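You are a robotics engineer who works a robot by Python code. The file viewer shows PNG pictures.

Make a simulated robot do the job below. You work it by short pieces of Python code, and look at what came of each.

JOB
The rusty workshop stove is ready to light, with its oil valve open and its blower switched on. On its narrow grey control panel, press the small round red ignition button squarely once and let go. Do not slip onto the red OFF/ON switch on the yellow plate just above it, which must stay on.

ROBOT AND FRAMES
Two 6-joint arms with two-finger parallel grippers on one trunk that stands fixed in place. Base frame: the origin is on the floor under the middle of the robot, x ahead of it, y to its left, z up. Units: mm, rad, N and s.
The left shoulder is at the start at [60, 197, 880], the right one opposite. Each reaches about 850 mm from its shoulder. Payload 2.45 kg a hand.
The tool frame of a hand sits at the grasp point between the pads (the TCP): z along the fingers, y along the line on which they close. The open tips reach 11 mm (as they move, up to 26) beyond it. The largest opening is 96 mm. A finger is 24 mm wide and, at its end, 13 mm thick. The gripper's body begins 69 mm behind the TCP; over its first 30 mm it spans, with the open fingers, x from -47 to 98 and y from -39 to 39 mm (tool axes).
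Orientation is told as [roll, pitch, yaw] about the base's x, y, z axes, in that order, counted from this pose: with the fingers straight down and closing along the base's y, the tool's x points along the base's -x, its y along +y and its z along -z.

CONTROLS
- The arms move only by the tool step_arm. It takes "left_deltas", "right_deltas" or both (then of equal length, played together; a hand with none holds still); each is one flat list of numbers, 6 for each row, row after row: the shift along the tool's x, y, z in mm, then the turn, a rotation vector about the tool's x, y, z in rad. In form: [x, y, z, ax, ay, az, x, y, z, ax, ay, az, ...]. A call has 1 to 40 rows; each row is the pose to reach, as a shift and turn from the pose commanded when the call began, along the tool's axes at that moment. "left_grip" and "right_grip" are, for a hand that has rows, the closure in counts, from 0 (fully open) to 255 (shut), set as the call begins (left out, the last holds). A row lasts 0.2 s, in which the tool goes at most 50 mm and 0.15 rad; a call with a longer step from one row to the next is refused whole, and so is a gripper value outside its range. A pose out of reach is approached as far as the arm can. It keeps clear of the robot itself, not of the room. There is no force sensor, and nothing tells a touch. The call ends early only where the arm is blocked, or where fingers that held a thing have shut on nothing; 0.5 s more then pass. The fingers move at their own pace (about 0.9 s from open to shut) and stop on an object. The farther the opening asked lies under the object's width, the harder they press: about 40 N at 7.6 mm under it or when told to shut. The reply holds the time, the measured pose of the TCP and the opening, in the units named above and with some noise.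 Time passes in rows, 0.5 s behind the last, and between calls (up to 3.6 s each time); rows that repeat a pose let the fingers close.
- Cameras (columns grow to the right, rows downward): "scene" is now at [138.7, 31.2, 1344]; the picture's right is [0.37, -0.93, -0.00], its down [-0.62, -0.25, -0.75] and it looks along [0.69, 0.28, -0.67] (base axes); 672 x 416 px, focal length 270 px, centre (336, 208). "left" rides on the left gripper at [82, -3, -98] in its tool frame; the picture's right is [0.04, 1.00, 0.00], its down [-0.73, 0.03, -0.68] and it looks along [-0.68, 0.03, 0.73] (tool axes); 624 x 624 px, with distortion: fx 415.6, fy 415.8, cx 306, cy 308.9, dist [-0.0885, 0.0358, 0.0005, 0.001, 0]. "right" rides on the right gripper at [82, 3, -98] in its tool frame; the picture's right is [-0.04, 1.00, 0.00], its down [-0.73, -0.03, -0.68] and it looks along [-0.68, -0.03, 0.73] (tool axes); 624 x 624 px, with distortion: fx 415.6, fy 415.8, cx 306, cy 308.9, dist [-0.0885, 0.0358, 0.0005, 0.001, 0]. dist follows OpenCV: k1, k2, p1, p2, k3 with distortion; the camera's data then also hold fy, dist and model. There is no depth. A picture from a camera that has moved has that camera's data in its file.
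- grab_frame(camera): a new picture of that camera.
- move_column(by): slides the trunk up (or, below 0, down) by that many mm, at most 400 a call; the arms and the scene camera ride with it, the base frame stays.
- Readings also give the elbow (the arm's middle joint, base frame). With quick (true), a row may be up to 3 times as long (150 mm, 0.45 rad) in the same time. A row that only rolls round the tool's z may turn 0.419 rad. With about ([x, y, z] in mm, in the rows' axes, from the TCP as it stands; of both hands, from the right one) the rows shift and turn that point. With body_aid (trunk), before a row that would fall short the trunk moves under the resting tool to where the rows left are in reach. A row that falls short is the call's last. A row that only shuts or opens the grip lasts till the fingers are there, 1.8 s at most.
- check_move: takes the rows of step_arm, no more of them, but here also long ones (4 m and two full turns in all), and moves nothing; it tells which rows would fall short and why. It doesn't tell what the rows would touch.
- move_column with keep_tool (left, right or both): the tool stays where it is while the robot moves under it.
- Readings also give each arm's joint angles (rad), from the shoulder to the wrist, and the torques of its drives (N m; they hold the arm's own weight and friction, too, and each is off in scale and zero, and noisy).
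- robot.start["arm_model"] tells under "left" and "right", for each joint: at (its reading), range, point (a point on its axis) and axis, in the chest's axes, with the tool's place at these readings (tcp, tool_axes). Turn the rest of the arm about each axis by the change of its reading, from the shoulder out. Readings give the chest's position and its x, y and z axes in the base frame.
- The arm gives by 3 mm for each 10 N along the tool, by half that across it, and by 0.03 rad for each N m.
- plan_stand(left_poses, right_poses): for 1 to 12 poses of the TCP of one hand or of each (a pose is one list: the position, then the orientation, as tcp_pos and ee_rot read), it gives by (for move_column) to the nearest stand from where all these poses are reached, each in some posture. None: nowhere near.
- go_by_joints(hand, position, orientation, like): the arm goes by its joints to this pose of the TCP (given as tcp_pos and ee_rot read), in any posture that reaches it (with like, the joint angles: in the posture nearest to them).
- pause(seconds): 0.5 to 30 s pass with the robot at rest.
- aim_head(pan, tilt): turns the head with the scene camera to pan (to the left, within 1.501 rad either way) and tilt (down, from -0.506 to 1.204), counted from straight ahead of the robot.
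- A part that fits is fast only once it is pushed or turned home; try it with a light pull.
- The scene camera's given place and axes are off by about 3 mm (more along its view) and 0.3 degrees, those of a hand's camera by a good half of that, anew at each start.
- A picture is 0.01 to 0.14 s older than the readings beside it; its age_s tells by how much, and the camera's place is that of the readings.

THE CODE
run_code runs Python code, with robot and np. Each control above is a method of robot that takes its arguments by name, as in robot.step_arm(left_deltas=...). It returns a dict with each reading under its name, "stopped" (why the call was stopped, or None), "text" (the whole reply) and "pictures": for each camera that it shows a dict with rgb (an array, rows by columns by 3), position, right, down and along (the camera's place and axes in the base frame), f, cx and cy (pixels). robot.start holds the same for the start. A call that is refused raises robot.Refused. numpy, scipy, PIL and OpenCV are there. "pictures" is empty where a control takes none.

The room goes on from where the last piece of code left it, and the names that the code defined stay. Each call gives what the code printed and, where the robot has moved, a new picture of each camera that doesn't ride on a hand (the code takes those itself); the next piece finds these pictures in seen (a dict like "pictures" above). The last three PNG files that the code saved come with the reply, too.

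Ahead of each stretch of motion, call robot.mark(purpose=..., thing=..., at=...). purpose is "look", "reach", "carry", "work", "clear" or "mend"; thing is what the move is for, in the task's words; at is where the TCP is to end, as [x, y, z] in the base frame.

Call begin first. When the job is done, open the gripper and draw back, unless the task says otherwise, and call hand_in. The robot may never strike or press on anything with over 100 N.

Request:
begin()

```text
The code runs in /workdir/runs/start0.
time_s: 0.0
left_tcp_pos: [571.6, 209.6, 697.7]
left_ee_rot: [0.0, 0.0, -0.001]
left_finger_gap: 95.9
left_joint angles: [-0.003, 0.826, 0.0, 1.45, -0.447, 0.916, 0.286]
left_joint torques: [-7.26, -15.98, -0.29, -4.35, -0.01, 0.21, 0.0]
left_elbow: [330.3, 267.7, 1070.7]
right_tcp_pos: [407.7, -225.0, 795.5]
right_ee_rot: [0.002, 0.0, 0.001]
right_finger_gap: 96.3
right_joint angles: [-0.059, 0.26, 0.0, 2.089, -0.464, 0.871, 0.375]
right_joint torques: [-2.61, -10.74, -0.16, -6.57, -0.02, 0.06, 0.06]
right_elbow: [179.2, -296.8, 1178.8]
trunk travel left (down, up): [-355.0, 235.0]
chest position: [0.3, 1.0, 878.0]
chest axes: [[1.0, -0.0002, -0.0007], [0.0002, 1.0, 0.0], [0.0007, 0.0, 1.0]]
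head pan, tilt: [0.382, 0.728]
at 0 s; pictures: scene
```

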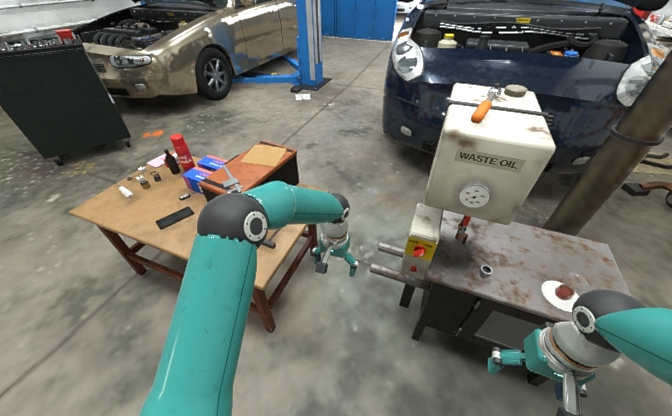

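```python
from PIL import Image
import cv2
s=robot.start
print(s.keys())
print(s['arm_model'])
P=s['pictures']['scene']
print({k:v for k,v in P.items() if k!='rgb'})
def crop(p,box,k,name):
    im=Image.fromarray(p['rgb'] if isinstance(p,dict) else p).crop(box); im=im.resize((im.width*k,im.height*k),Image.BICUBIC); im.save(name)
crop(P,(370,190,490,310),8,'a.png')
L=robot.grab_frame(camera='left');print(L.keys());Lp=L['pictures']['left']
R=robot.grab_frame(camera='right');Rp=R['pictures']['right']
Image.fromarray(Lp['rgb']).save('b.png');Image.fromarray(Rp['rgb']).save('c.png')
print({k:v for k,v in Lp.items() if k!='rgb'})
```

```text
dict_keys(['stopped', 'text', 'time_s', 'left_tcp_pos', 'left_ee_rot', 'left_finger_gap', 'left_joint angles', 'left_joint torques', 'left_elbow', 'right_tcp_pos', 'right_ee_rot', 'right_finger_gap', 'right_joint angles', 'right_joint torques', 'right_elbow', 'trunk travel left (down, up)', 'chest position', 'chest axes', 'head pan, tilt', 'pictures', 'arm_model'])
{'left': {'at': [-0.00349, 0.82589, 0.0, 1.45037, -0.44628, 0.9156, 0.28676], 'range': [[-2.25147, 2.25147], [-1.46608, 2.05949], [0.0, 0.0], [0.03491, 2.56563], [-2.86234, 2.86234], [-2.00713, 2.00713], [-3.00197, 3.00197]], 'point': [[59.5, 143.0, -147.0], [59.4, 197.2, 1.5], [133.2, 220.3, 65.6], [329.5, 265.2, 190.7], [422.0, 253.8, 160.7], [569.7, 210.2, 42.9], [569.9, 210.2, -27.1]], 'axis': [[-0.0006, 0.3429, 0.9394], [0.0038, 0.9394, -0.3429], [0.0, 0.0, 0.0], [0.0038, 0.9394, -0.3429], [-0.7618, 0.2248, 0.6076], [0.2831, 0.9591, 0.0], [-0.0021, 0.0007, 1.0]], 'slides': [False, False, False, False, False, False, False], 'tcp': [570.2, 210.1, -178.7], 'tool_axes': [[-1.0, 0.0002, -0.0021], [0.0002, 1.0, -0.0007], [0.0021, -0.0007, -1.0]]}, 'right': {'at': [-0.05952, 0.25953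, 0.0, 2.08898, -0.46408, 0.87022, 0.37559], 'range': [[-2.25147, 2.25147], [-1.46608, 2.05949], [0.0, 0.0], [0.03491, 2.56563], [-2.86234, 2.86234], [-2.00713, 2.00713], [-3.00197, 3.00197]], 'point': [[59.5, -143.0, -147.0], [59.4, -197.2, 1.5], [85.1, -229.0, 93.3], [179.3, -298.3, 299.5], [269.0, -280.0, 265.0], [407.1, -225.6, 140.0], [407.1, -225.6, 70.0]], 'axis': [[0.0006, 0.3429, -0.9394], [-0.0597, 0.9377, 0.3423], [0.0, 0.0, 0.0], [-0.0597, 0.9377, 0.3423], [0.7117, 0.2804, -0.6441], [-0.3667, 0.9303, -0.0001], [0.0006, 0.0001, -1.0]], 'slides': [False, False, False, False, False, False, False], 'tcp': [407.2, -225.6, -81.6], 'tool_axes': [[-1.0, 0.0002, -0.0006], [0.0002, 1.0, 0.0001], [0.0006, 0.0001, -1.0]]}}
{'position': array([ 138.7,   31.2, 1344. ]), 'right': array([ 3.727e-01, -9.279e-01, -2.000e-04]), 'down': array([-0.6178, -0.248 , -0.7462]), 'along': array([ 0.6924,  0.2783, -0.6657]), 'f': 270.1, 'cx': 336.0, 'cy': 208.0, 'age_s': 0.049}
dict_keys(['stopped', 'text', 'taken', 'pictures'])
{'position': array([489. , 207. , 794.8]), 'right': array([-4.080e-02,  9.992e-01, -3.000e-04]), 'down': array([0.7327, 0.0301, 0.6798]), 'along': array([ 0.6793,  0.0275, -0.7333]), 'f': 415.6, 'cx': 306.0, 'cy': 308.9, 'fy': 415.8, 'dist': array([-0.0885,  0.0358,  0.0005,  0.001 ,  0.    ]), 'model': 'radial', 'age_s': 0.024}
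at 0 s; pictures: a.png, b.png, c.png
```

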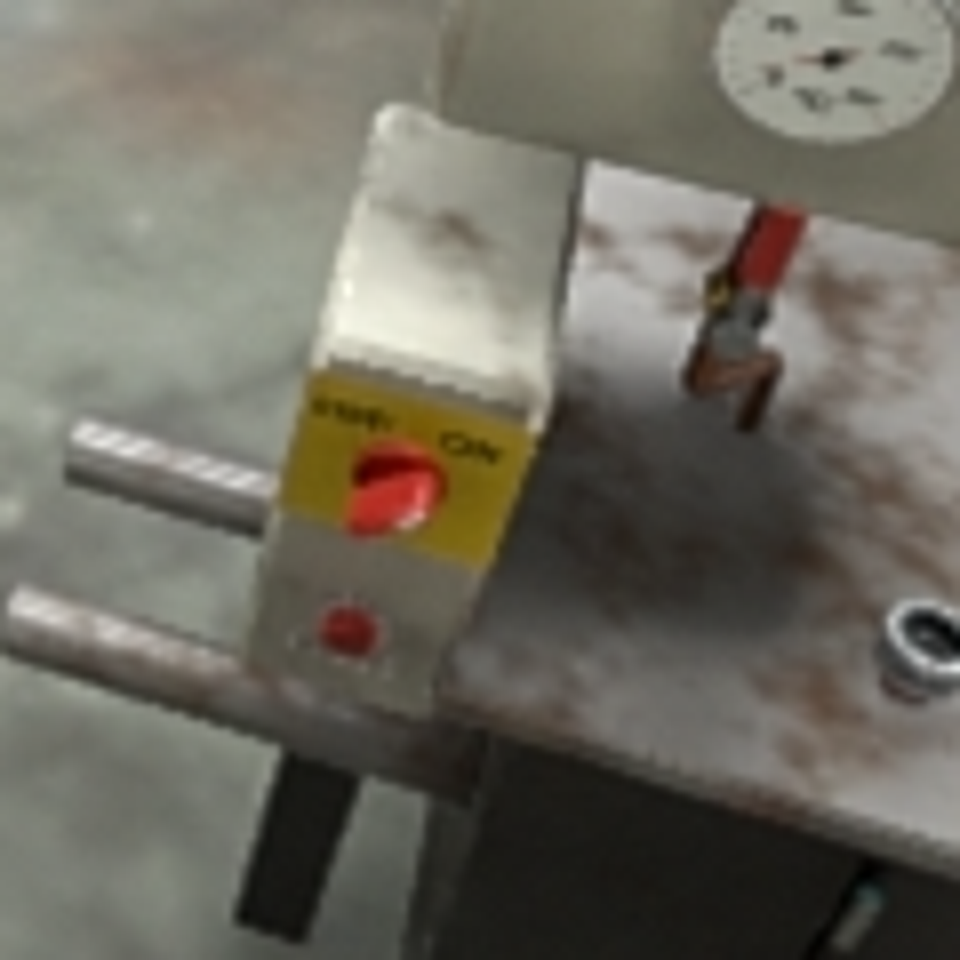

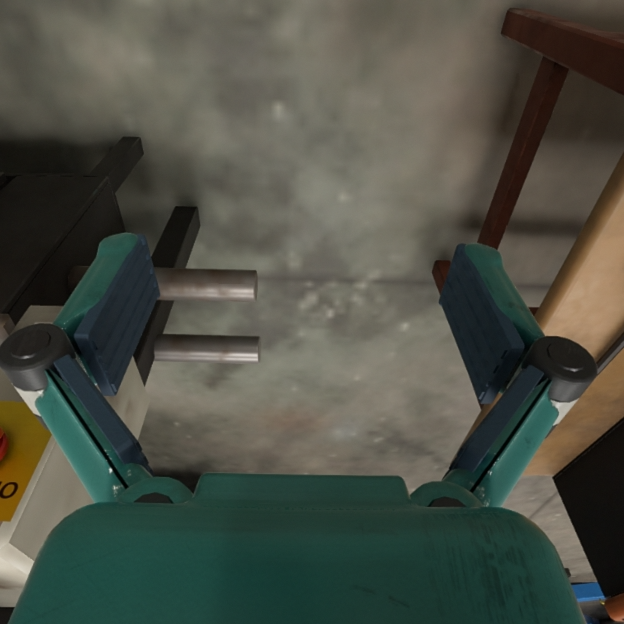

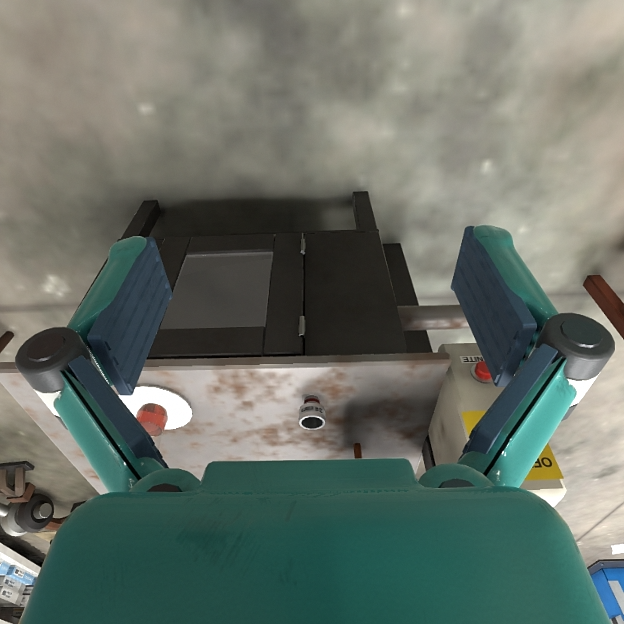

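```python
def ray(p,u,v):
    K=np.array([[p['f'],0,p['cx']],[0,p.get('fy',p['f']),p['cy']],[0,0,1.]])
    x,y=cv2.undistortPoints(np.array([[[u,v]]],float),K,np.array(p.get('dist',np.zeros(5)),float))[0,0]
    d=x*np.array(p['right'])+y*np.array(p['down'])+np.array(p['along'])
    return np.array(p['position'],float),d/np.linalg.norm(d)
def tri(*rs):
    A=np.zeros((3,3));b=np.zeros(3)
    for o,d in rs:
        M=np.eye(3)-np.outer(d,d);A+=M;b+=M@o
    X=np.linalg.solve(A,b)
    return X.round(1),[round(float(np.linalg.norm(np.cross(X-o,d))),1) for o,d in rs]
def proj(p,X):
    v=np.atleast_2d(np.array(X,float))-p['position']
    c=np.c_[v@p['right'],v@p['down'],v@p['along']]
    K=np.array([[p['f'],0,p['cx']],[0,p.get('fy',p['f']),p['cy']],[0,0,1.]])
    return cv2.projectPoints(c,np.zeros(3),np.zeros(3),K,np.array(p.get('dist',np.zeros(5)),float))[0][:,0]
print(tri(ray(P,413.2,268.5),ray(Rp,483,371)))
crop(Rp,(420,320,580,520),5,'b.png')
crop(Lp,(0,280,200,624),3,'c.png')
crop(P,(350,60,672,416),3,'a.png')
print({k:v for k,v in Rp.items() if k!='rgb'})
```

```text
(array([762.2,  -8. , 555. ]), [1.9, 1.9])
{'position': array([ 327.5, -222.1,  893.3]), 'right': array([ 0.039 ,  0.9993, -0.0021]), 'down': array([ 0.7333, -0.0273,  0.6793]), 'along': array([ 0.6787, -0.028 , -0.7338]), 'f': 415.6, 'cx': 306.0, 'cy': 308.9, 'fy': 415.8, 'dist': array([-0.0885,  0.0358,  0.0005,  0.001 ,  0.    ]), 'model': 'radial', 'age_s': 0.046}
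at 0 s; pictures: b.png, c.png, a.png
```

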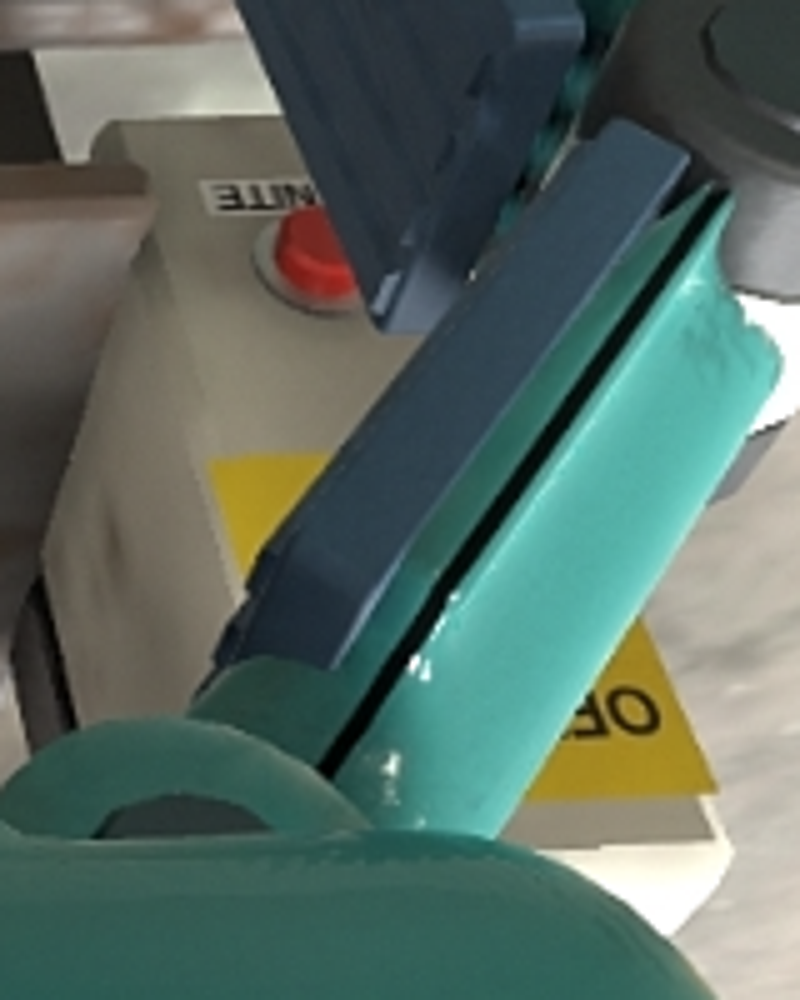

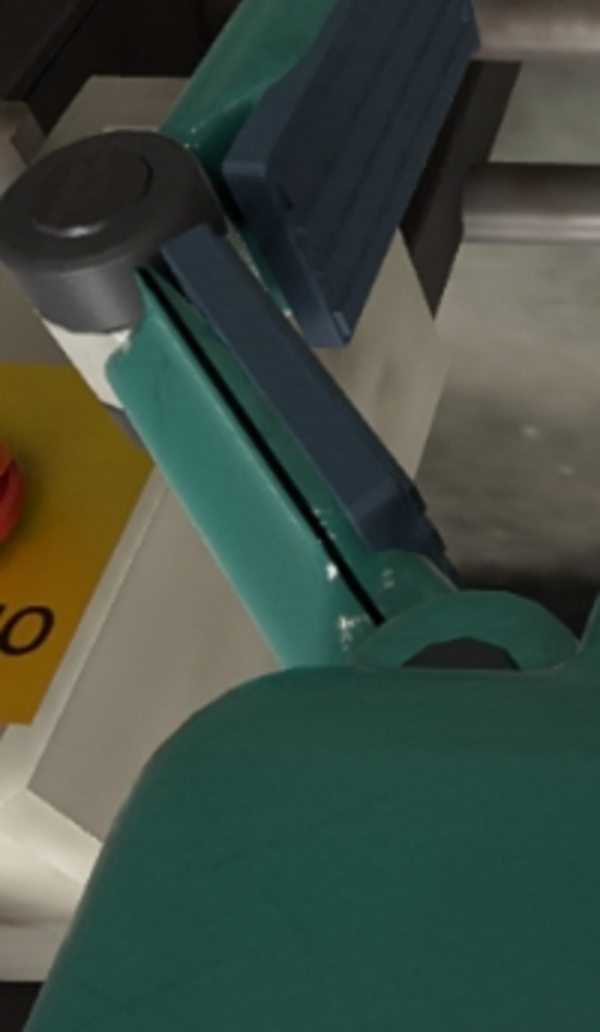

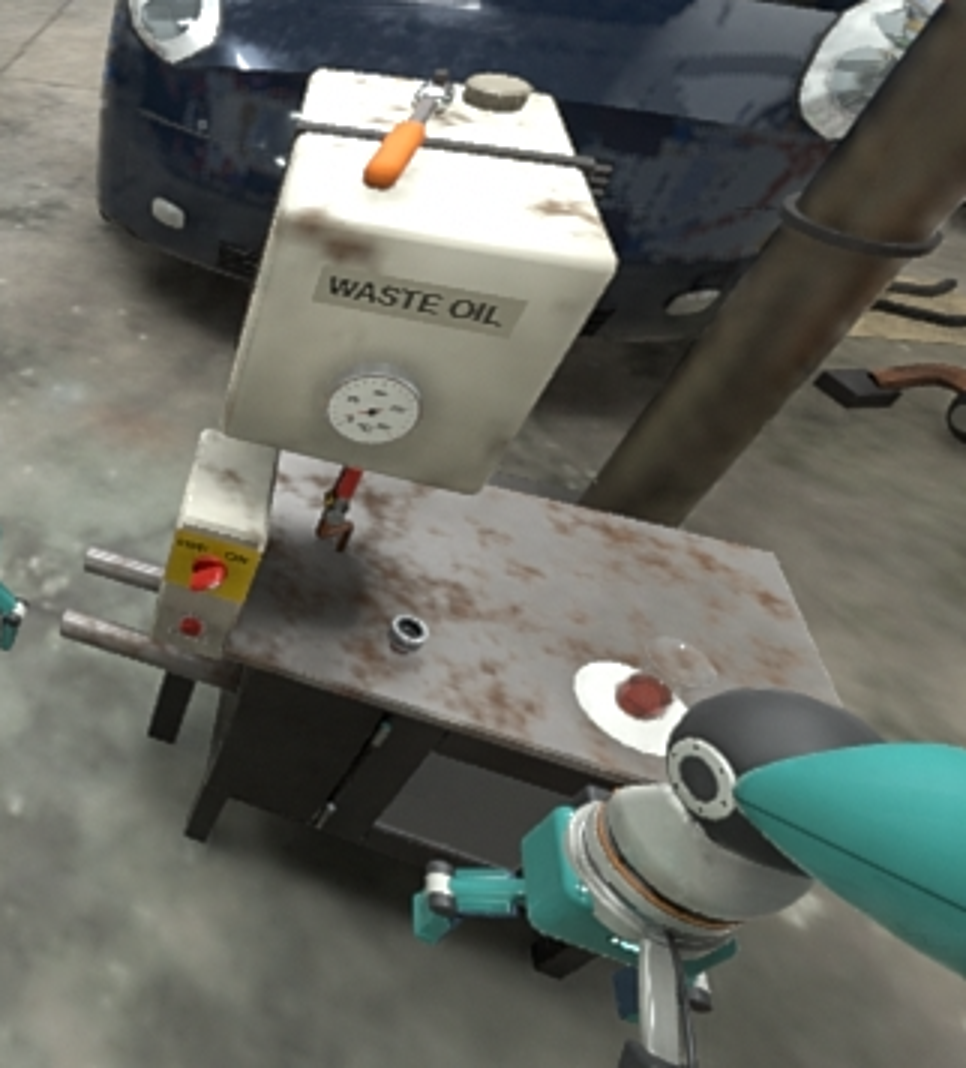

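```python
print('TL',tri(ray(P,408.5,236.3),ray(Rp,563.6,478.6),ray(Lp,11,520.7)))
print('TL',tri(ray(Rp,563.6,478.6),ray(Lp,11,520.7)))
print('BR',tri(ray(P,431,261.3),ray(Rp,462,412)))
def onplane(r,p0,n):
    o,d=r;n=np.array(n,float);return (o+d*((np.array(p0)-o)@n)/(d@n)).round(1)
TL=tri(ray(P,408.5,236.3),ray(Rp,563.6,478.6),ray(Lp,11,520.7))[0]
BR=tri(ray(P,431,261.3),ray(Rp,462,412))[0]
print('TR',onplane(ray(P,436.6,243.5),TL,[0,0,1]),'TLs',onplane(ray(P,408.5,236.3),TL,[0,0,1]))
print('BL',onplane(ray(P,404.8,254),BR,[0,0,1]),'BRs',onplane(ray(P,431,261.3),BR,[0,0,1]))
# stove top front edge
for uv in [(0,370),(150,365),(300,363),(448,359)]:print(onplane(ray(Rp,*uv),[0,0,550],[0,0,1]))
print('pipe end',tri(ray(P,371,267.5),ray(Lp,257,285)))
print('pipe2 end',tri(ray(P,378.5,246),ray(Lp,259,349)))
```

```text
TL (array([761.1,  34.3, 704.2]), [2.4, 2.1, 0.9])
TL (array([758.8,  34.5, 703.9]), [0.6, 0.6])
BR (array([762. , -53.4, 617.6]), [3.2, 3.2])
TR [766.9 -52.5 704.2] TLs [764.5  34.  704.2]
BL [763.7  30.9 617.6] BRs [765.5 -55.5 617.6]
[ 743.4 -659.9  550. ]
[ 737.3 -443.3  550. ]
[ 739.1 -246.6  550. ]
[739. -57. 550.]
pipe end (array([860.3, 154.3, 350.5]), [1.7, 1.7])
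pipe2 end (array([985.6, 154.1, 358.1]), [2.5, 2.5])
at 0 s; pictures: none, as the robot has not moved
```

```python
from scipy.spatial.transform import Rotation as Rot, Slerp
R0=np.diag([-1.,1,-1])
def Rm(rpy): return Rot.from_euler('xyz',rpy).as_matrix()@R0
def rows(p0,R_0,poses):
    out=[]
    for p,Rr in poses:
        out+=list(R_0.T@(np.array(p)-p0))+list(Rot.from_matrix(R_0.T@Rr).as_rotvec())
    return [float(x) for x in out]
def path(p0,Ra,p1,Rb,n):
    sl=Slerp([0,1],Rot.from_matrix([Ra,Rb]))
    ts=np.linspace(0,1,n+1)[1:]; ts=0.5*ts+0.5*(3*ts**2-2*ts**3)
    return [(np.array(p0)+(np.array(p1)-np.array(p0))*t,sl(min(t,1)).as_matrix()) for t in ts]
Rf=Rm([0,-np.pi/2,0]);print(Rf.round(2))
for h in ['left','right']:
    p0=np.array(s[h+'_tcp_pos']);Ra=Rm(s[h+'_ee_rot'])
    ps=path(p0,Ra,[660,-9,560],Rf,16)+[([740,-9,560],Rf)]
    r=robot.check_move(**{h+'_deltas':rows(p0,Ra,ps)})
    print(h,r['text'])
    print(robot.plan_stand(**{h+'_poses':[[660,-9,560,0,-np.pi/2,0],[740,-9,560,0,-np.pi/2,0]]})['text'])
def fk(h,q):
    m=s['arm_model'][h];T=np.eye(4);pts=[]
    for i in range(7):
        a=np.array(m['axis'][i]);p=np.array(m['point'][i])
        pts.append(T[:3,:3]@p+T[:3,3])
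        if np.linalg.norm(a)<.5: continue
        Rr=Rot.from_rotvec(a/np.linalg.norm(a)*(q[i]-m['at'][i])).as_matrix()
        M=np.eye(4);M[:3,:3]=Rr;M[:3,3]=p-Rr@p;T=T@M
    c=np.array(s['chest position'])
    return T[:3,:3]@m['tcp']+T[:3,3]+c,T[:3,:3]@np.array(m['tool_axes']).T,np.array(pts)+c
from scipy.optimize import least_squares
def ik(h,p,Rr,q0):
    def f(q):
        a,b,_=fk(h,q);return np.r_[a-p,300*Rot.from_matrix(b.T@Rr).as_rotvec(),0.1*(q-q0)]
    return least_squares(f,q0).x
for h in ['left','right']:
    p0=np.array(s[h+'_tcp_pos']);Ra=Rm(s[h+'_ee_rot']);q=np.array(s[h+'_joint angles'])
    print(h)
    for p,Rr in path(p0,Ra,[660,-9,560],Rf,16)+[(np.array([740,-9,560]),Rf)]:
        q=ik(h,p,Rr,q);print(p.round(),q.round(2),fk(h,q)[2][3].round(),fk(h,q)[2][5].round())
```

```text
[[-0.  0.  1.]
 [ 0.  1.  0.]
 [-1.  0. -0.]]
left left hand would fall short: row 15, 16, 17 (row 15: joint 4 at its end (1 is at the shoulder); short by 6.0 mm and 0.052 rad; another posture of the arm reaches the last pose; with body_aid the robot looks for a place from which the rows are in reach)
by: -300.0
right right hand would fall short: row 14, 15, 16, 17 (row 14: joint 4 at its end (1 is at the shoulder); short by 21.0 mm and 0.087 rad; another posture of the arm reaches the last pose; with body_aid the robot looks for a place from which the rows are in reach)
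by: -300.0
left
[575. 202. 693.] [-0.02  0.82 -0.    1.5  -0.49  0.83  0.34] [ 329.  263. 1071.] [562. 201. 914.]
[579. 191. 686.] [-0.03  0.81 -0.    1.57 -0.55  0.71  0.42] [ 327.  260. 1074.] [550. 191. 906.]
[584. 179. 678.] [-0.05  0.81  0.    1.64 -0.68  0.58  0.56] [ 327.  256. 1076.] [536. 179. 895.]
[590. 165. 670.] [-0.07  0.82  0.    1.71 -0.9   0.46  0.8 ] [ 328.  251. 1076.] [520. 165. 880.]
[596. 150. 660.] [-0.09  0.84  0.    1.78 -1.32  0.37  1.23] [ 332.  243. 1073.] [504. 150. 862.]
[602. 134. 650.] [-0.11  0.88  0.    1.84 -1.87  0.37  1.8 ] [ 339.  233. 1065.] [488. 134. 840.]
[609. 117. 640.] [-0.13  0.94  0.    1.88 -2.3   0.48  2.24] [ 348.  221. 1052.] [473. 117. 814.]
[616. 100. 629.] [-0.15  1.01  0.    1.89 -2.53  0.64  2.48] [ 359.  207. 1033.] [459. 100. 786.]
[623.  83. 618.] [-0.17  1.1   0.    1.88 -2.66  0.82  2.62] [ 370.  190. 1010.] [448.  83. 755.]
[629.  67. 608.] [-0.18  1.2   0.    1.85 -2.74  0.98  2.7 ] [379. 173. 982.] [440.  67. 722.]
[636.  51. 597.] [-0.19  1.31  0.    1.79 -2.79  1.12  2.74] [386. 157. 952.] [434.  51. 689.]
[642.  35. 588.] [-0.2   1.41  0.    1.71 -2.82  1.24  2.77] [389. 141. 921.] [432.  35. 658.]
[648.  22. 579.] [-0.21  1.5   0.    1.61 -2.85  1.34  2.78] [389. 128. 891.] [431.  22. 628.]
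[653.   9. 572.] [-0.22  1.59  0.    1.5  -2.88  1.4   2.78] [386. 116. 863.] [433.   9. 601.]
[657.  -1. 565.] [-0.22  1.67  0.    1.4  -2.9   1.45  2.77] [381. 107. 839.] [436.  -1. 578.]
[660.  -9. 560.] [-0.22  1.74  0.    1.3  -2.92  1.47  2.77] [376. 100. 818.] [438.  -9. 560.]
[740  -9 560] [-0.18  1.86  0.    0.83 -2.94  1.13  2.7 ] [365. 101. 777.] [518.  -9. 560.]
right
[ 417. -217.  787.] [-0.07  0.28 -0.    2.12 -0.51  0.78  0.43] [ 184. -295. 1176.] [ 404. -217. 1008.]
[ 429. -207.  776.] [-0.09  0.3  -0.    2.15 -0.59  0.67  0.53] [ 191. -292. 1174.] [ 400. -207.  995.]
[ 443. -195.  763.] [-0.1   0.33 -0.    2.19 -0.75  0.55  0.7 ] [ 202. -287. 1171.] [ 395. -195.  979.]
[ 459. -181.  748.] [-0.12  0.38  0.    2.23 -1.03  0.43  1.  ] [ 217. -280. 1166.] [ 389. -181.  958.]
[ 476. -166.  731.] [-0.14  0.45  0.    2.27 -1.52  0.37  1.51] [ 236. -270. 1156.] [ 384. -167.  933.]
[ 495. -150.  714.] [-0.16  0.55  0.    2.29 -2.06  0.43  2.06] [ 261. -258. 1142.] [ 380. -151.  904.]
[ 514. -134.  696.] [-0.17  0.66  0.    2.29 -2.4   0.58  2.41] [ 289. -242. 1122.] [ 378. -134.  871.]
[ 534. -117.  678.] [-0.18  0.79 -0.    2.27 -2.59  0.77  2.6 ] [ 317. -224. 1095.] [ 377. -117.  834.]
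[ 553. -100.  659.] [-0.19  0.92 -0.    2.21 -2.69  0.95  2.71] [ 343. -205. 1061.] [ 379. -100.  796.]
[573. -84. 641.] [-0.19  1.06 -0.    2.13 -2.76  1.11  2.76] [ 364. -186. 1024.] [383. -84. 756.]
[591. -68. 624.] [-0.19  1.2  -0.    2.03 -2.81  1.25  2.79] [ 378. -168.  985.] [390. -68. 716.]
[609. -53. 608.] [-0.19  1.32 -0.    1.9  -2.85  1.35  2.8 ] [ 387. -153.  946.] [398. -53. 677.]
[625. -39. 593.] [-0.19  1.44 -0.    1.76 -2.88  1.42  2.8 ] [ 390. -141.  910.] [408. -39. 641.]
[639. -27. 580.] [-0.18  1.54 -0.    1.62 -2.92  1.47  2.79] [ 390. -130.  876.] [419. -27. 609.]
[651. -17. 569.] [-0.18  1.64 -0.    1.48 -2.94  1.49  2.79] [ 386. -122.  846.] [429. -17. 581.]
[660.  -9. 560.] [-0.17  1.71 -0.    1.35 -2.97  1.49  2.78] [ 381. -115.  821.] [438.  -9. 560.]
[740  -9 560] [-0.14  1.82 -0.    0.9  -2.98  1.16  2.73] [ 372. -113.  784.] [518.  -9. 560.]
at 0 s; pictures: scene
```

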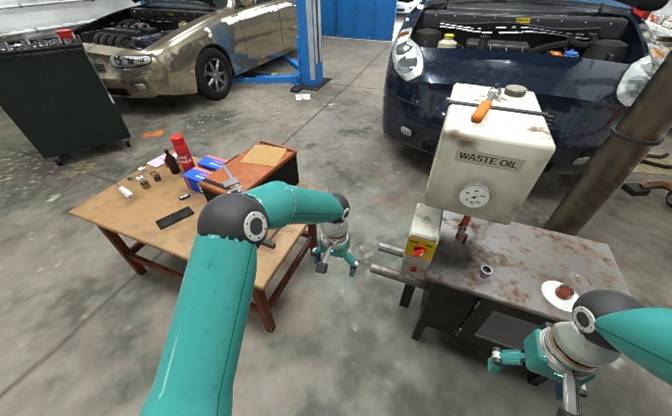

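```python
for h in ['left','right']:
    p0=np.array(s[h+'_tcp_pos']);Ra=Rm(s[h+'_ee_rot']);q0=np.array(s[h+'_joint angles'])
    for x in [620,660,700,740]:
        print(h,x,robot.plan_stand(**{h+'_poses':[[x,-9,560,0,-np.pi/2,0]]})['text'], robot.check_move(**{h+'_deltas':rows(p0,Ra,[([x,-9,560],Rf)])})['text'])
        print('   ',ik(h,np.array([x,-9,560]),Rf,np.array([-.2,1.7,0,1.3,.2,-1.4,-.35])).round(2))
    q1=ik(h,np.array([630,-9,560]),Rf,np.array([-.2,1.7,0,1.3,.2,-1.4,-.35]))
    for t in np.linspace(0,1,9):
        a,b,pts=fk(h,q0+(q1-q0)*t);print(round(t,2),a.round(),b[:,2].round(2),pts[3].round(),pts[5].round())
print('tank corner', tri(ray(P,421+3,279),ray(Rp,450,356)))
```

```text
left 620 by: -100.0 left hand would fall short: row 1 (row 1: joint 4 at its end (1 is at the shoulder); short by 7.0 mm and 0.052 rad; another posture of the arm reaches the last pose; with body_aid the robot looks for a place from which the rows are in reach)
    [-0.25  1.72  0.    1.46  0.25 -1.61 -0.34]
left 660 by: -100.0 left hand would fall short: row 1 (row 1: joint 4 at its end (1 is at the shoulder); short by 23.0 mm and 0.14 rad; another posture of the arm reaches the last pose; with body_aid the robot looks for a place from which the rows are in reach)
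    [-0.22  1.74 -0.    1.3   0.22 -1.47 -0.37]
left 700 by: -200.0 left hand would fall short: row 1 (row 1: joint 4 at its end (1 is at the shoulder); short by 25.0 mm and 0.157 rad; another posture of the arm reaches the last pose; with body_aid the robot looks for a place from which the rows are in reach)
    [-0.2   1.78  0.    1.1   0.21 -1.32 -0.4 ]
left 740 by: -300.0 left hand would fall short: row 1 (row 1: joint 4 at its end (1 is at the shoulder); short by 26.0 mm and 0.157 rad; another posture of the arm reaches the last pose; with body_aid the robot looks for a place from which the rows are in reach)
    [-0.18  1.86  0.    0.83  0.2  -1.13 -0.44]
0.0 [571. 211. 699.] [ 0. -0. -1.] [ 330.  266. 1069.] [570. 211. 921.]
0.12 [613. 145. 657.] [ 0.19 -0.15 -0.97] [ 350.  247. 1042.] [572. 178. 873.]
0.25 [647.  85. 627.] [ 0.36 -0.27 -0.89] [ 367.  227. 1014.] [567. 144. 825.]
0.38 [672.  37. 604.] [ 0.53 -0.34 -0.78] [380. 205. 984.] [556. 112. 777.]
0.5 [688.   2. 588.] [ 0.68 -0.36 -0.64] [388. 183. 953.] [538.  81. 730.]
0.62 [693. -18. 576.] [ 0.81 -0.32 -0.49] [392. 160. 922.] [514.  53. 684.]
0.75 [686. -24. 567.] [ 0.91 -0.24 -0.33] [391. 138. 890.] [484.  29. 641.]
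0.88 [665. -20. 561.] [ 0.98 -0.12 -0.17] [386. 116. 857.] [448.   8. 599.]
1.0 [630.  -9. 560.] [1. 0. 0.] [376.  96. 825.] [408.  -9. 560.]
right 620 by: 0.0 right hand would fall short: row 1 (row 1: joint 4 at its end (1 is at the shoulder); short by 35.0 mm and 0.14 rad; another posture of the arm reaches the last pose; with body_aid the robot looks for a place from which the rows are in reach)
    [-0.19  1.7  -0.    1.51  0.19 -1.63 -0.34]
right 660 by: -100.0 right hand would fall short: row 1 (row 1: joint 4 at its end (1 is at the shoulder); short by 60.0 mm and 0.227 rad; another posture of the arm reaches the last pose; with body_aid the robot looks for a place from which the rows are in reach)
    [-0.17  1.71  0.    1.35  0.17 -1.49 -0.36]
right 700 by: -200.0 right hand would fall short: row 1 (row 1: joint 4 at its end (1 is at the shoulder); short by 69.0 mm and 0.244 rad; another posture of the arm reaches the last pose; with body_aid the robot looks for a place from which the rows are in reach)
    [-0.16  1.75  0.    1.16  0.16 -1.34 -0.39]
right 740 by: -300.0 right hand would fall short: row 1 (row 1: joint 4 at its end (1 is at the shoulder); short by 73.0 mm and 0.244 rad; another posture of the arm reaches the last pose; with body_aid the robot looks for a place from which the rows are in reach)
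    [-0.14  1.82 -0.    0.9   0.16 -1.16 -0.41]
0.0 [ 407. -225.  796.] [-0. -0. -1.] [ 180. -297. 1177.] [ 407. -225. 1018.]
0.12 [ 480. -166.  759.] [ 0.17  0.16 -0.97] [ 234. -283. 1154.] [ 442. -200.  975.]
0.25 [ 545. -110.  726.] [ 0.34  0.28 -0.9 ] [ 282. -263. 1123.] [ 469. -173.  925.]
0.38 [599. -64. 696.] [ 0.51  0.36 -0.78] [ 323. -241. 1085.] [ 486. -143.  869.]
0.5 [641. -30. 666.] [ 0.66  0.38 -0.65] [ 355. -216. 1040.] [ 494. -113.  809.]
0.62 [667.  -9. 638.] [ 0.8   0.34 -0.49] [ 378. -189.  990.] [489. -84. 747.]
0.75 [675.   0. 609.] [ 0.91  0.25 -0.34] [ 390. -162.  937.] [474. -55. 684.]
0.88 [663.  -1. 583.] [ 0.98  0.13 -0.17] [ 391. -136.  882.] [447. -30. 621.]
1.0 [630.  -9. 560.] [ 1.  0. -0.] [ 381. -112.  827.] [408.  -9. 560.]
tank corner (array([744.6, -51.5, 541.3]), [0.8, 0.8])
at 0 s; pictures: scene
```

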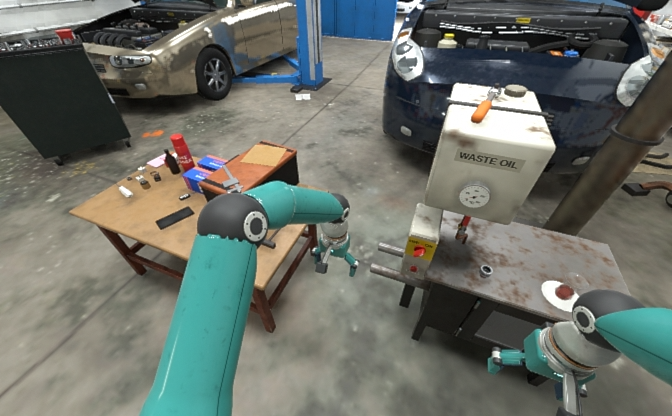

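```python
tgt=np.array([605.,-9,560])
q1=ik('left',tgt,Rf,np.array([-.2,1.7,0,1.3,.2,-1.4,-.35]));q1[2]=0
robot.mark(purpose='reach',thing='red ignition button',at=tgt.tolist())
r=robot.go_by_joints(hand='left',position=tgt.tolist(),orientation=[0,-np.pi/2,0],like=[float(x) for x in q1])
print(r['text'])
L1=robot.grab_frame(camera='left')['pictures']['left'];Image.fromarray(L1['rgb']).save('a.png')
R1=robot.grab_frame(camera='right')['pictures']['right'];Image.fromarray(R1['rgb']).save('b.png')
print({k:v for k,v in L1.items() if k!='rgb'}, proj(L1,[755,-9,560]))
```

```text
time_s: 4.6
left_tcp_pos: [604.0, -9.7, 560.3]
left_ee_rot: [1.471, -1.568, -1.471]
left_finger_gap: 95.9
left_joint angles: [-0.257, 1.712, 0.0, 1.527, 0.258, -1.667, -0.326]
left_joint torques: [-7.22, -16.92, 0.11, -1.92, -0.49, -1.64, -0.14]
left_elbow: [378.6, 91.1, 831.4]
right_tcp_pos: [408.2, -225.0, 795.3]
right_ee_rot: [0.002, 0.002, 0.001]
right_finger_gap: 96.3
right_joint angles: [-0.059, 0.262, 0.0, 2.087, -0.464, 0.871, 0.375]
right_joint torques: [-2.68, -10.81, -0.17, -6.51, -0.04, 0.05, 0.05]
right_elbow: [179.3, -294.2, 1178.0]
trunk travel left (down, up): [-355.0, 235.0]
chest position: [0.2, 1.0, 878.0]
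chest axes: [[1.0, -0.0002, -0.0006], [0.0002, 1.0, 0.0], [0.0006, 0.0, 1.0]]
head pan, tilt: [0.382, 0.728]
{'position': array([506.6, -12.7, 478.4]), 'right': array([ 5.000e-04,  9.993e-01, -3.860e-02]), 'down': array([-0.679 ,  0.0286,  0.7336]), 'along': array([0.7342, 0.0259, 0.6784]), 'f': 415.6, 'cx': 306.0, 'cy': 308.9, 'fy': 415.8, 'dist': array([-0.0885,  0.0358,  0.0005,  0.001 ,  0.    ]), 'model': 'radial', 'age_s': 0.028} [[307.24045687 122.21023361]]
at 5 s; pictures: scene, a.png, b.png
```

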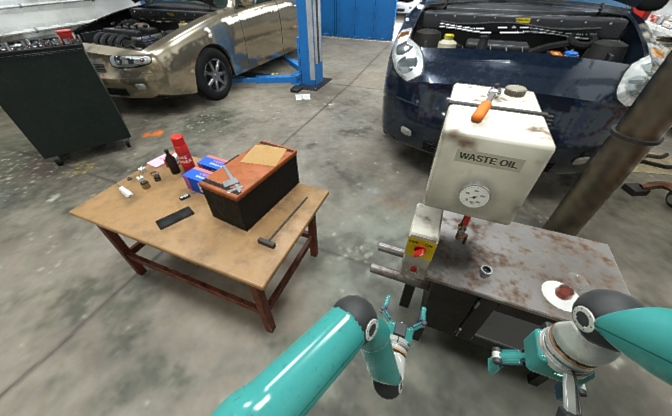

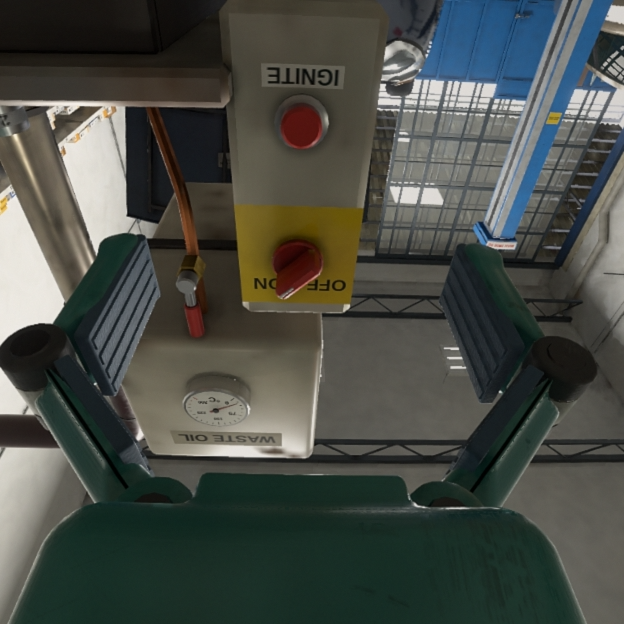

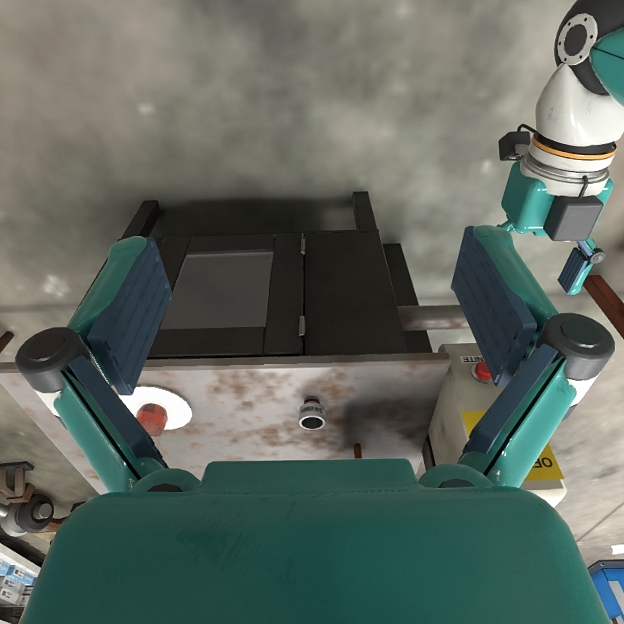

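```python
crop(L1,(250,50,360,170),8,'a.png')
crop(L1,(225,190,375,320),6,'b.png')
crop(Rp,(455,345,505,395),16,'c.png')
print('TL',tri(ray(L1,350.5,304),ray(Rp,563.1,478.1),ray(Lp,10.5,520.2)))
print('BR',tri(ray(L1,236,205),ray(Rp,461.5,411.5)))
print('TR',tri(ray(L1,243.5,302),ray(P,436.6,243.5)))
print('BL',tri(ray(L1,362,208),ray(P,404.8,254)))
print('TLs',tri(ray(L1,350.5,304),ray(P,408.5,236.3)))
print('BRs',tri(ray(L1,236,205),ray(P,431,261.3)))
print('btn',tri(ray(L1,300.5,128),ray(Rp,485,368),ray(P,413.4,269.3)))
```

```text
TL (array([758.4,  33.4, 703.8]), [1.1, 0.9, 1.0])
BR (array([756.8, -53.9, 616.9]), [0.6, 0.6])
TR (array([762.2, -53.7, 708.6]), [1.9, 1.9])
BL (array([762.6,  31.1, 618.9]), [0.1, 0.1])
TLs (array([761.7,  33.4, 707.2]), [0.5, 0.5])
BRs (array([763.3, -55.4, 620.2]), [0.2, 0.2])
btn (array([751.2, -10.6, 561.7]), [2.2, 4.1, 3.8])
at 5 s; pictures: a.png, b.png, c.png
```

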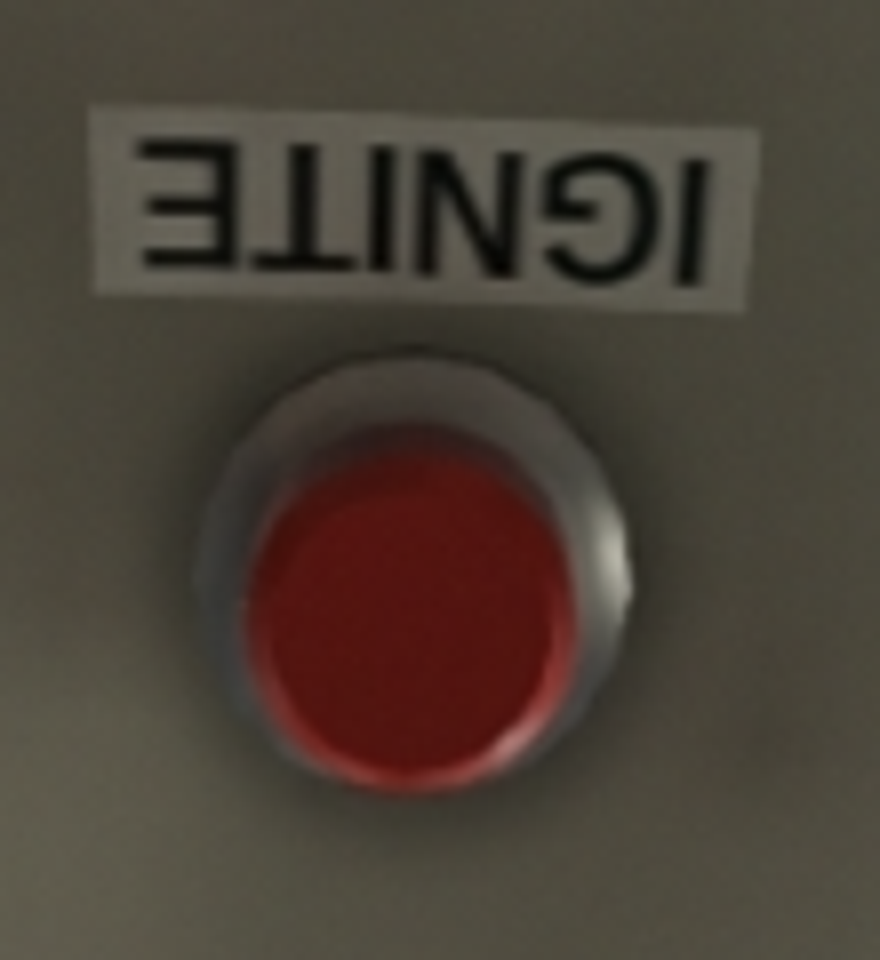

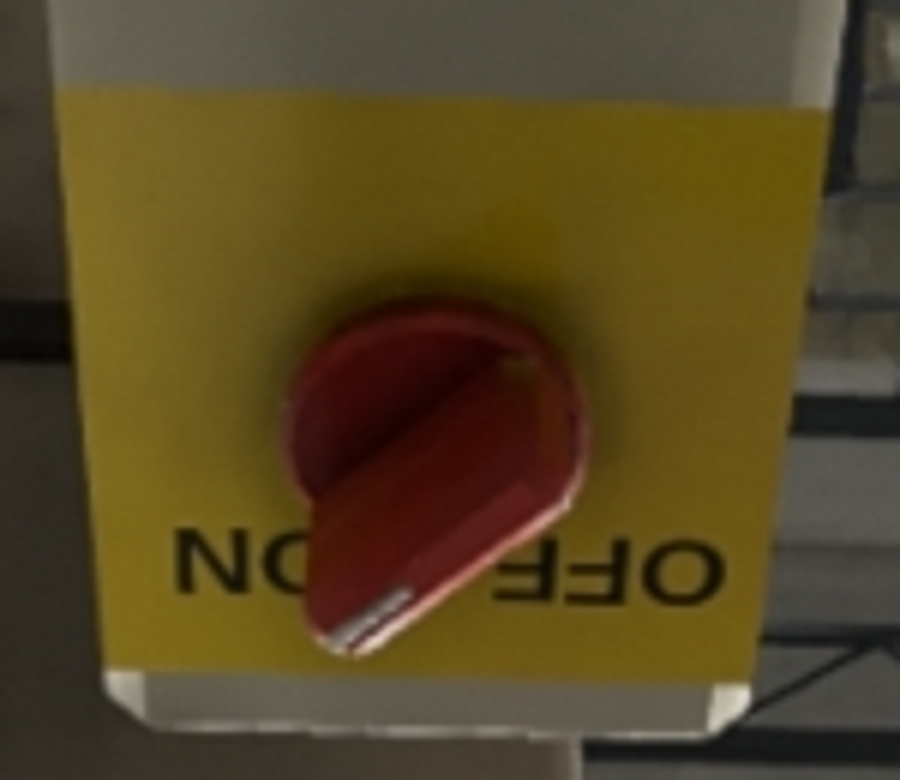

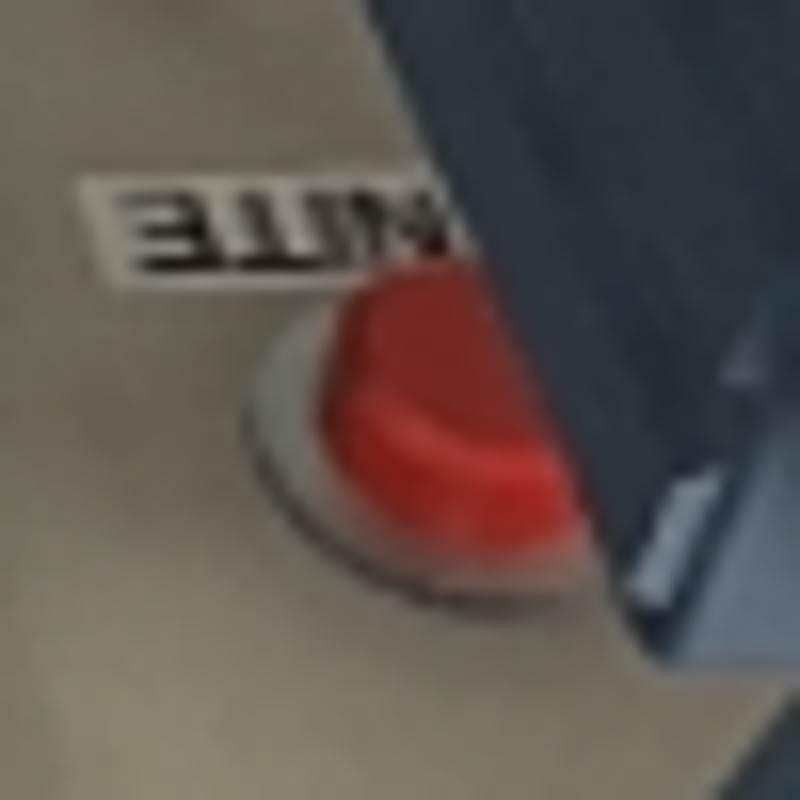

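```python
print('face',tri(ray(L1,301,128.25),ray(Rp,483.75,366.5)))
print('lab1',tri(ray(L1,260.5,62.5),ray(Rp,459.2,355.4)))
print('lab2',tri(ray(L1,261.4,86.1),ray(Rp,461.4,362.6)))
for uv in [(280,126),(322,127),(301,128.25)]:print(onplane(ray(L1,*uv),[748,0,0],[1,0,0]))
for uv in [(273.5,121),(328.7,122.5),(301.7,93.3)]:print(onplane(ray(L1,*uv),[757.5,0,0],[1,0,0]))
for uv in [(350.5,303.5),(241.7,301),(233.7,204),(363,207.5)]:print(onplane(ray(L1,*uv),[757.5,0,0],[1,0,0]))
```

```text
face (array([744.1, -12.4, 559.9]), [0.1, 0.1])
lab1 (array([755.9, -34.5, 529.8]), [1.0, 1.0])
lab2 (array([756.6, -34.5, 541.9]), [0.9, 0.9])
[748.  -24.5 560.4]
[ 7.48e+02 -6.00e-01  5.60e+02]
[748.  -12.5 561.2]
[757.5 -28.8 560.8]
[757.5   3.7 560.5]
[757.5 -12.7 544.8]
[757.5  32.1 702.8]
[757.5 -56.2 703.6]
[757.5 -56.1 616.3]
[757.5  31.  615.7]
at 5 s; pictures: none, as the robot has not moved
```

```python
cmd=np.array([605.,-9,560]);t2=np.array([700.,-12,560])
robot.mark(purpose='reach',thing='red ignition button',at=t2.tolist())
r=robot.step_arm(left_deltas=rows(cmd,Rf,path(cmd,Rf,t2,Rf,7)),left_grip=255);cmd=t2
print(r['text'])
L2=robot.grab_frame(camera='left')['pictures']['left'];Image.fromarray(L2['rgb']).save('a.png')
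R2=robot.grab_frame(camera='right')['pictures']['right'];Image.fromarray(R2['rgb']).save('b.png')
S2=robot.grab_frame(camera='scene')['pictures']['scene'];crop(S2,(360,220,470,340),8,'c.png')
print({k:v for k,v in L2.items() if k!='rgb'}, proj(L2,[744.5,-12.4,560]))
```

```text
time_s: 6.5
left_tcp_pos: [699.7, -11.2, 560.2]
left_ee_rot: [2.401, -1.567, -2.394]
left_finger_gap: 0.0
left_joint angles: [-0.206, 1.78, 0.0, 1.105, 0.215, -1.325, -0.407]
left_joint torques: [-7.23, -18.71, 0.05, -3.68, -0.74, -1.86, -0.06]
left_elbow: [373.3, 97.7, 803.9]
right_tcp_pos: [409.0, -225.7, 795.4]
right_ee_rot: [0.002, 0.002, 0.001]
right_finger_gap: 96.3
right_joint angles: [-0.059, 0.262, 0.0, 2.087, -0.464, 0.871, 0.375]
right_joint torques: [-2.58, -10.57, -0.13, -6.6, -0.02, 0.11, 0.04]
right_elbow: [179.3, -294.2, 1178.0]
left joints allow a turn about the tool's z of: [2.618, -3.316]
trunk travel left (down, up): [-355.0, 235.0]
chest position: [0.3, 1.0, 878.0]
chest axes: [[1.0, -0.0001, -0.0007], [0.0001, 1.0, 0.0], [0.0007, 0.0, 1.0]]
head pan, tilt: [0.382, 0.728]
{'position': array([600.6, -14.1, 477.6]), 'right': array([-0.003 ,  0.9994, -0.0365]), 'down': array([-0.6816,  0.0245,  0.7313]), 'along': array([0.7317, 0.027 , 0.6811]), 'f': 415.6, 'cx': 306.0, 'cy': 308.9, 'fy': 415.8, 'dist': array([-0.0885,  0.0358,  0.0005,  0.001 ,  0.    ]), 'model': 'radial', 'age_s': 0.041} [[301.56562001 212.10161081]]
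at 6 s; pictures: scene, a.png, b.png, c.png
```

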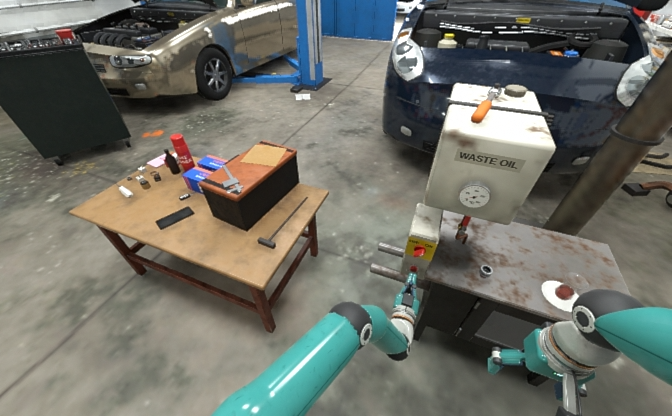

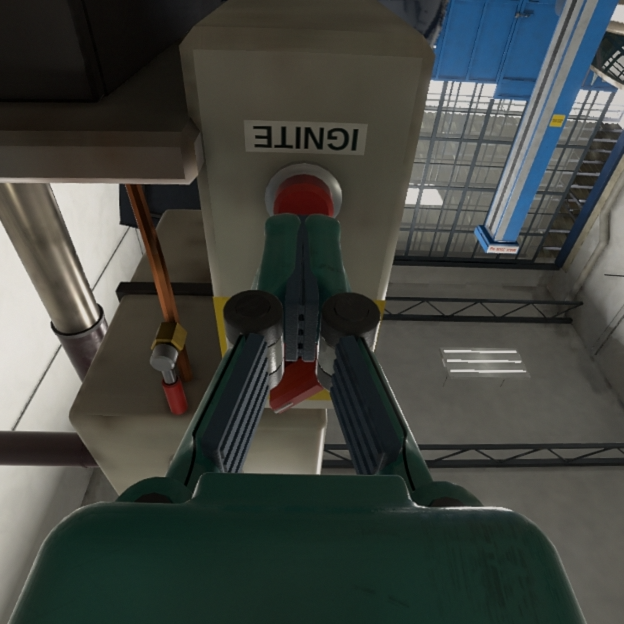

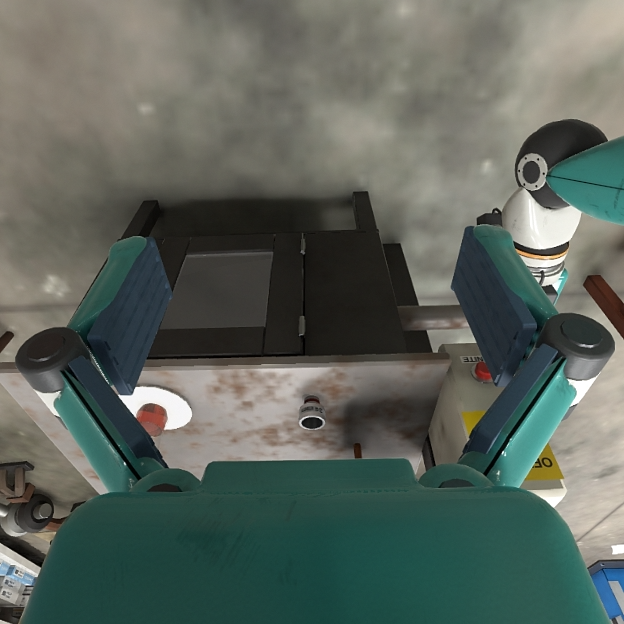

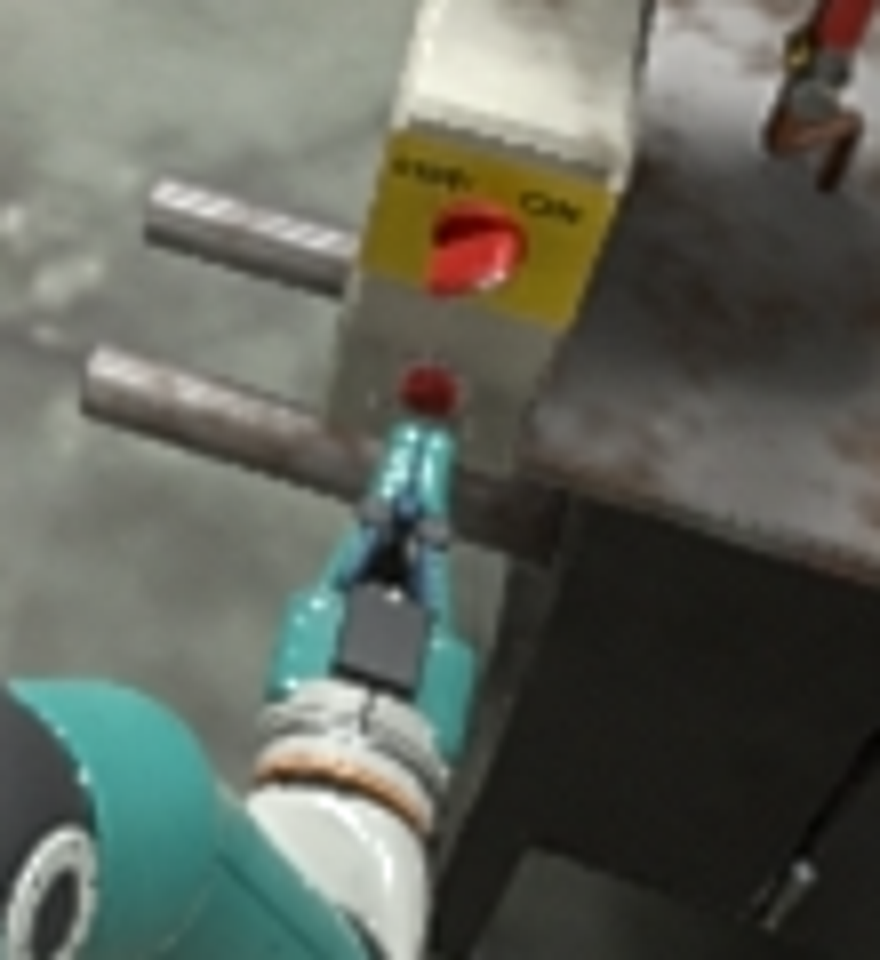

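```python
crop(L2,(235,110,375,260),7,'a.png')
print('lab',tri(ray(L1,260.5,62.5),ray(L2,244,120),ray(Rp,459.2,355.4)),tri(ray(L1,260.5,62.5),ray(L2,244,120)))
print('lab',tri(ray(L1,261.4,86.1),ray(L2,245.3,150.5),ray(Rp,461.4,362.6)),tri(ray(L1,261.4,86.1),ray(L2,245.3,150.5)))
print('lab',tri(ray(L1,344.5,65.8),ray(L2,367.5,124)),tri(ray(L1,342.5,88.7),ray(L2,363.5,154.5)))
tcp=np.array(r['left_tcp_pos']);Rn=Rm(r['left_ee_rot'])
for xx in [12,10,8,6]:
    X=onplane(ray(L2,302,213.5),tcp+Rn[:,0]*xx,Rn[:,0]);print(xx,(Rn.T@(X-tcp)).round(1))
```

```text
lab (array([756.2, -34.4, 529.5]), [1.0, 0.3, 1.1]) (array([759.6, -35.3, 530.2]), [0.5, 0.5])
lab (array([757. , -34.5, 541.5]), [0.8, 0.5, 1.1]) (array([761.5, -35.5, 542.8]), [0.3, 0.3])
lab (array([754.7,  10.2, 528.8]), [0.4, 0.4]) (array([756.1,  10.3, 540.8]), [0.4, 0.4])
12 [12.  -1.5 23.4]
10 [10.  -1.5 26.9]
8 [ 8.  -1.4 30.3]
6 [ 6.  -1.5 33.8]
at 6 s; pictures: a.png
```

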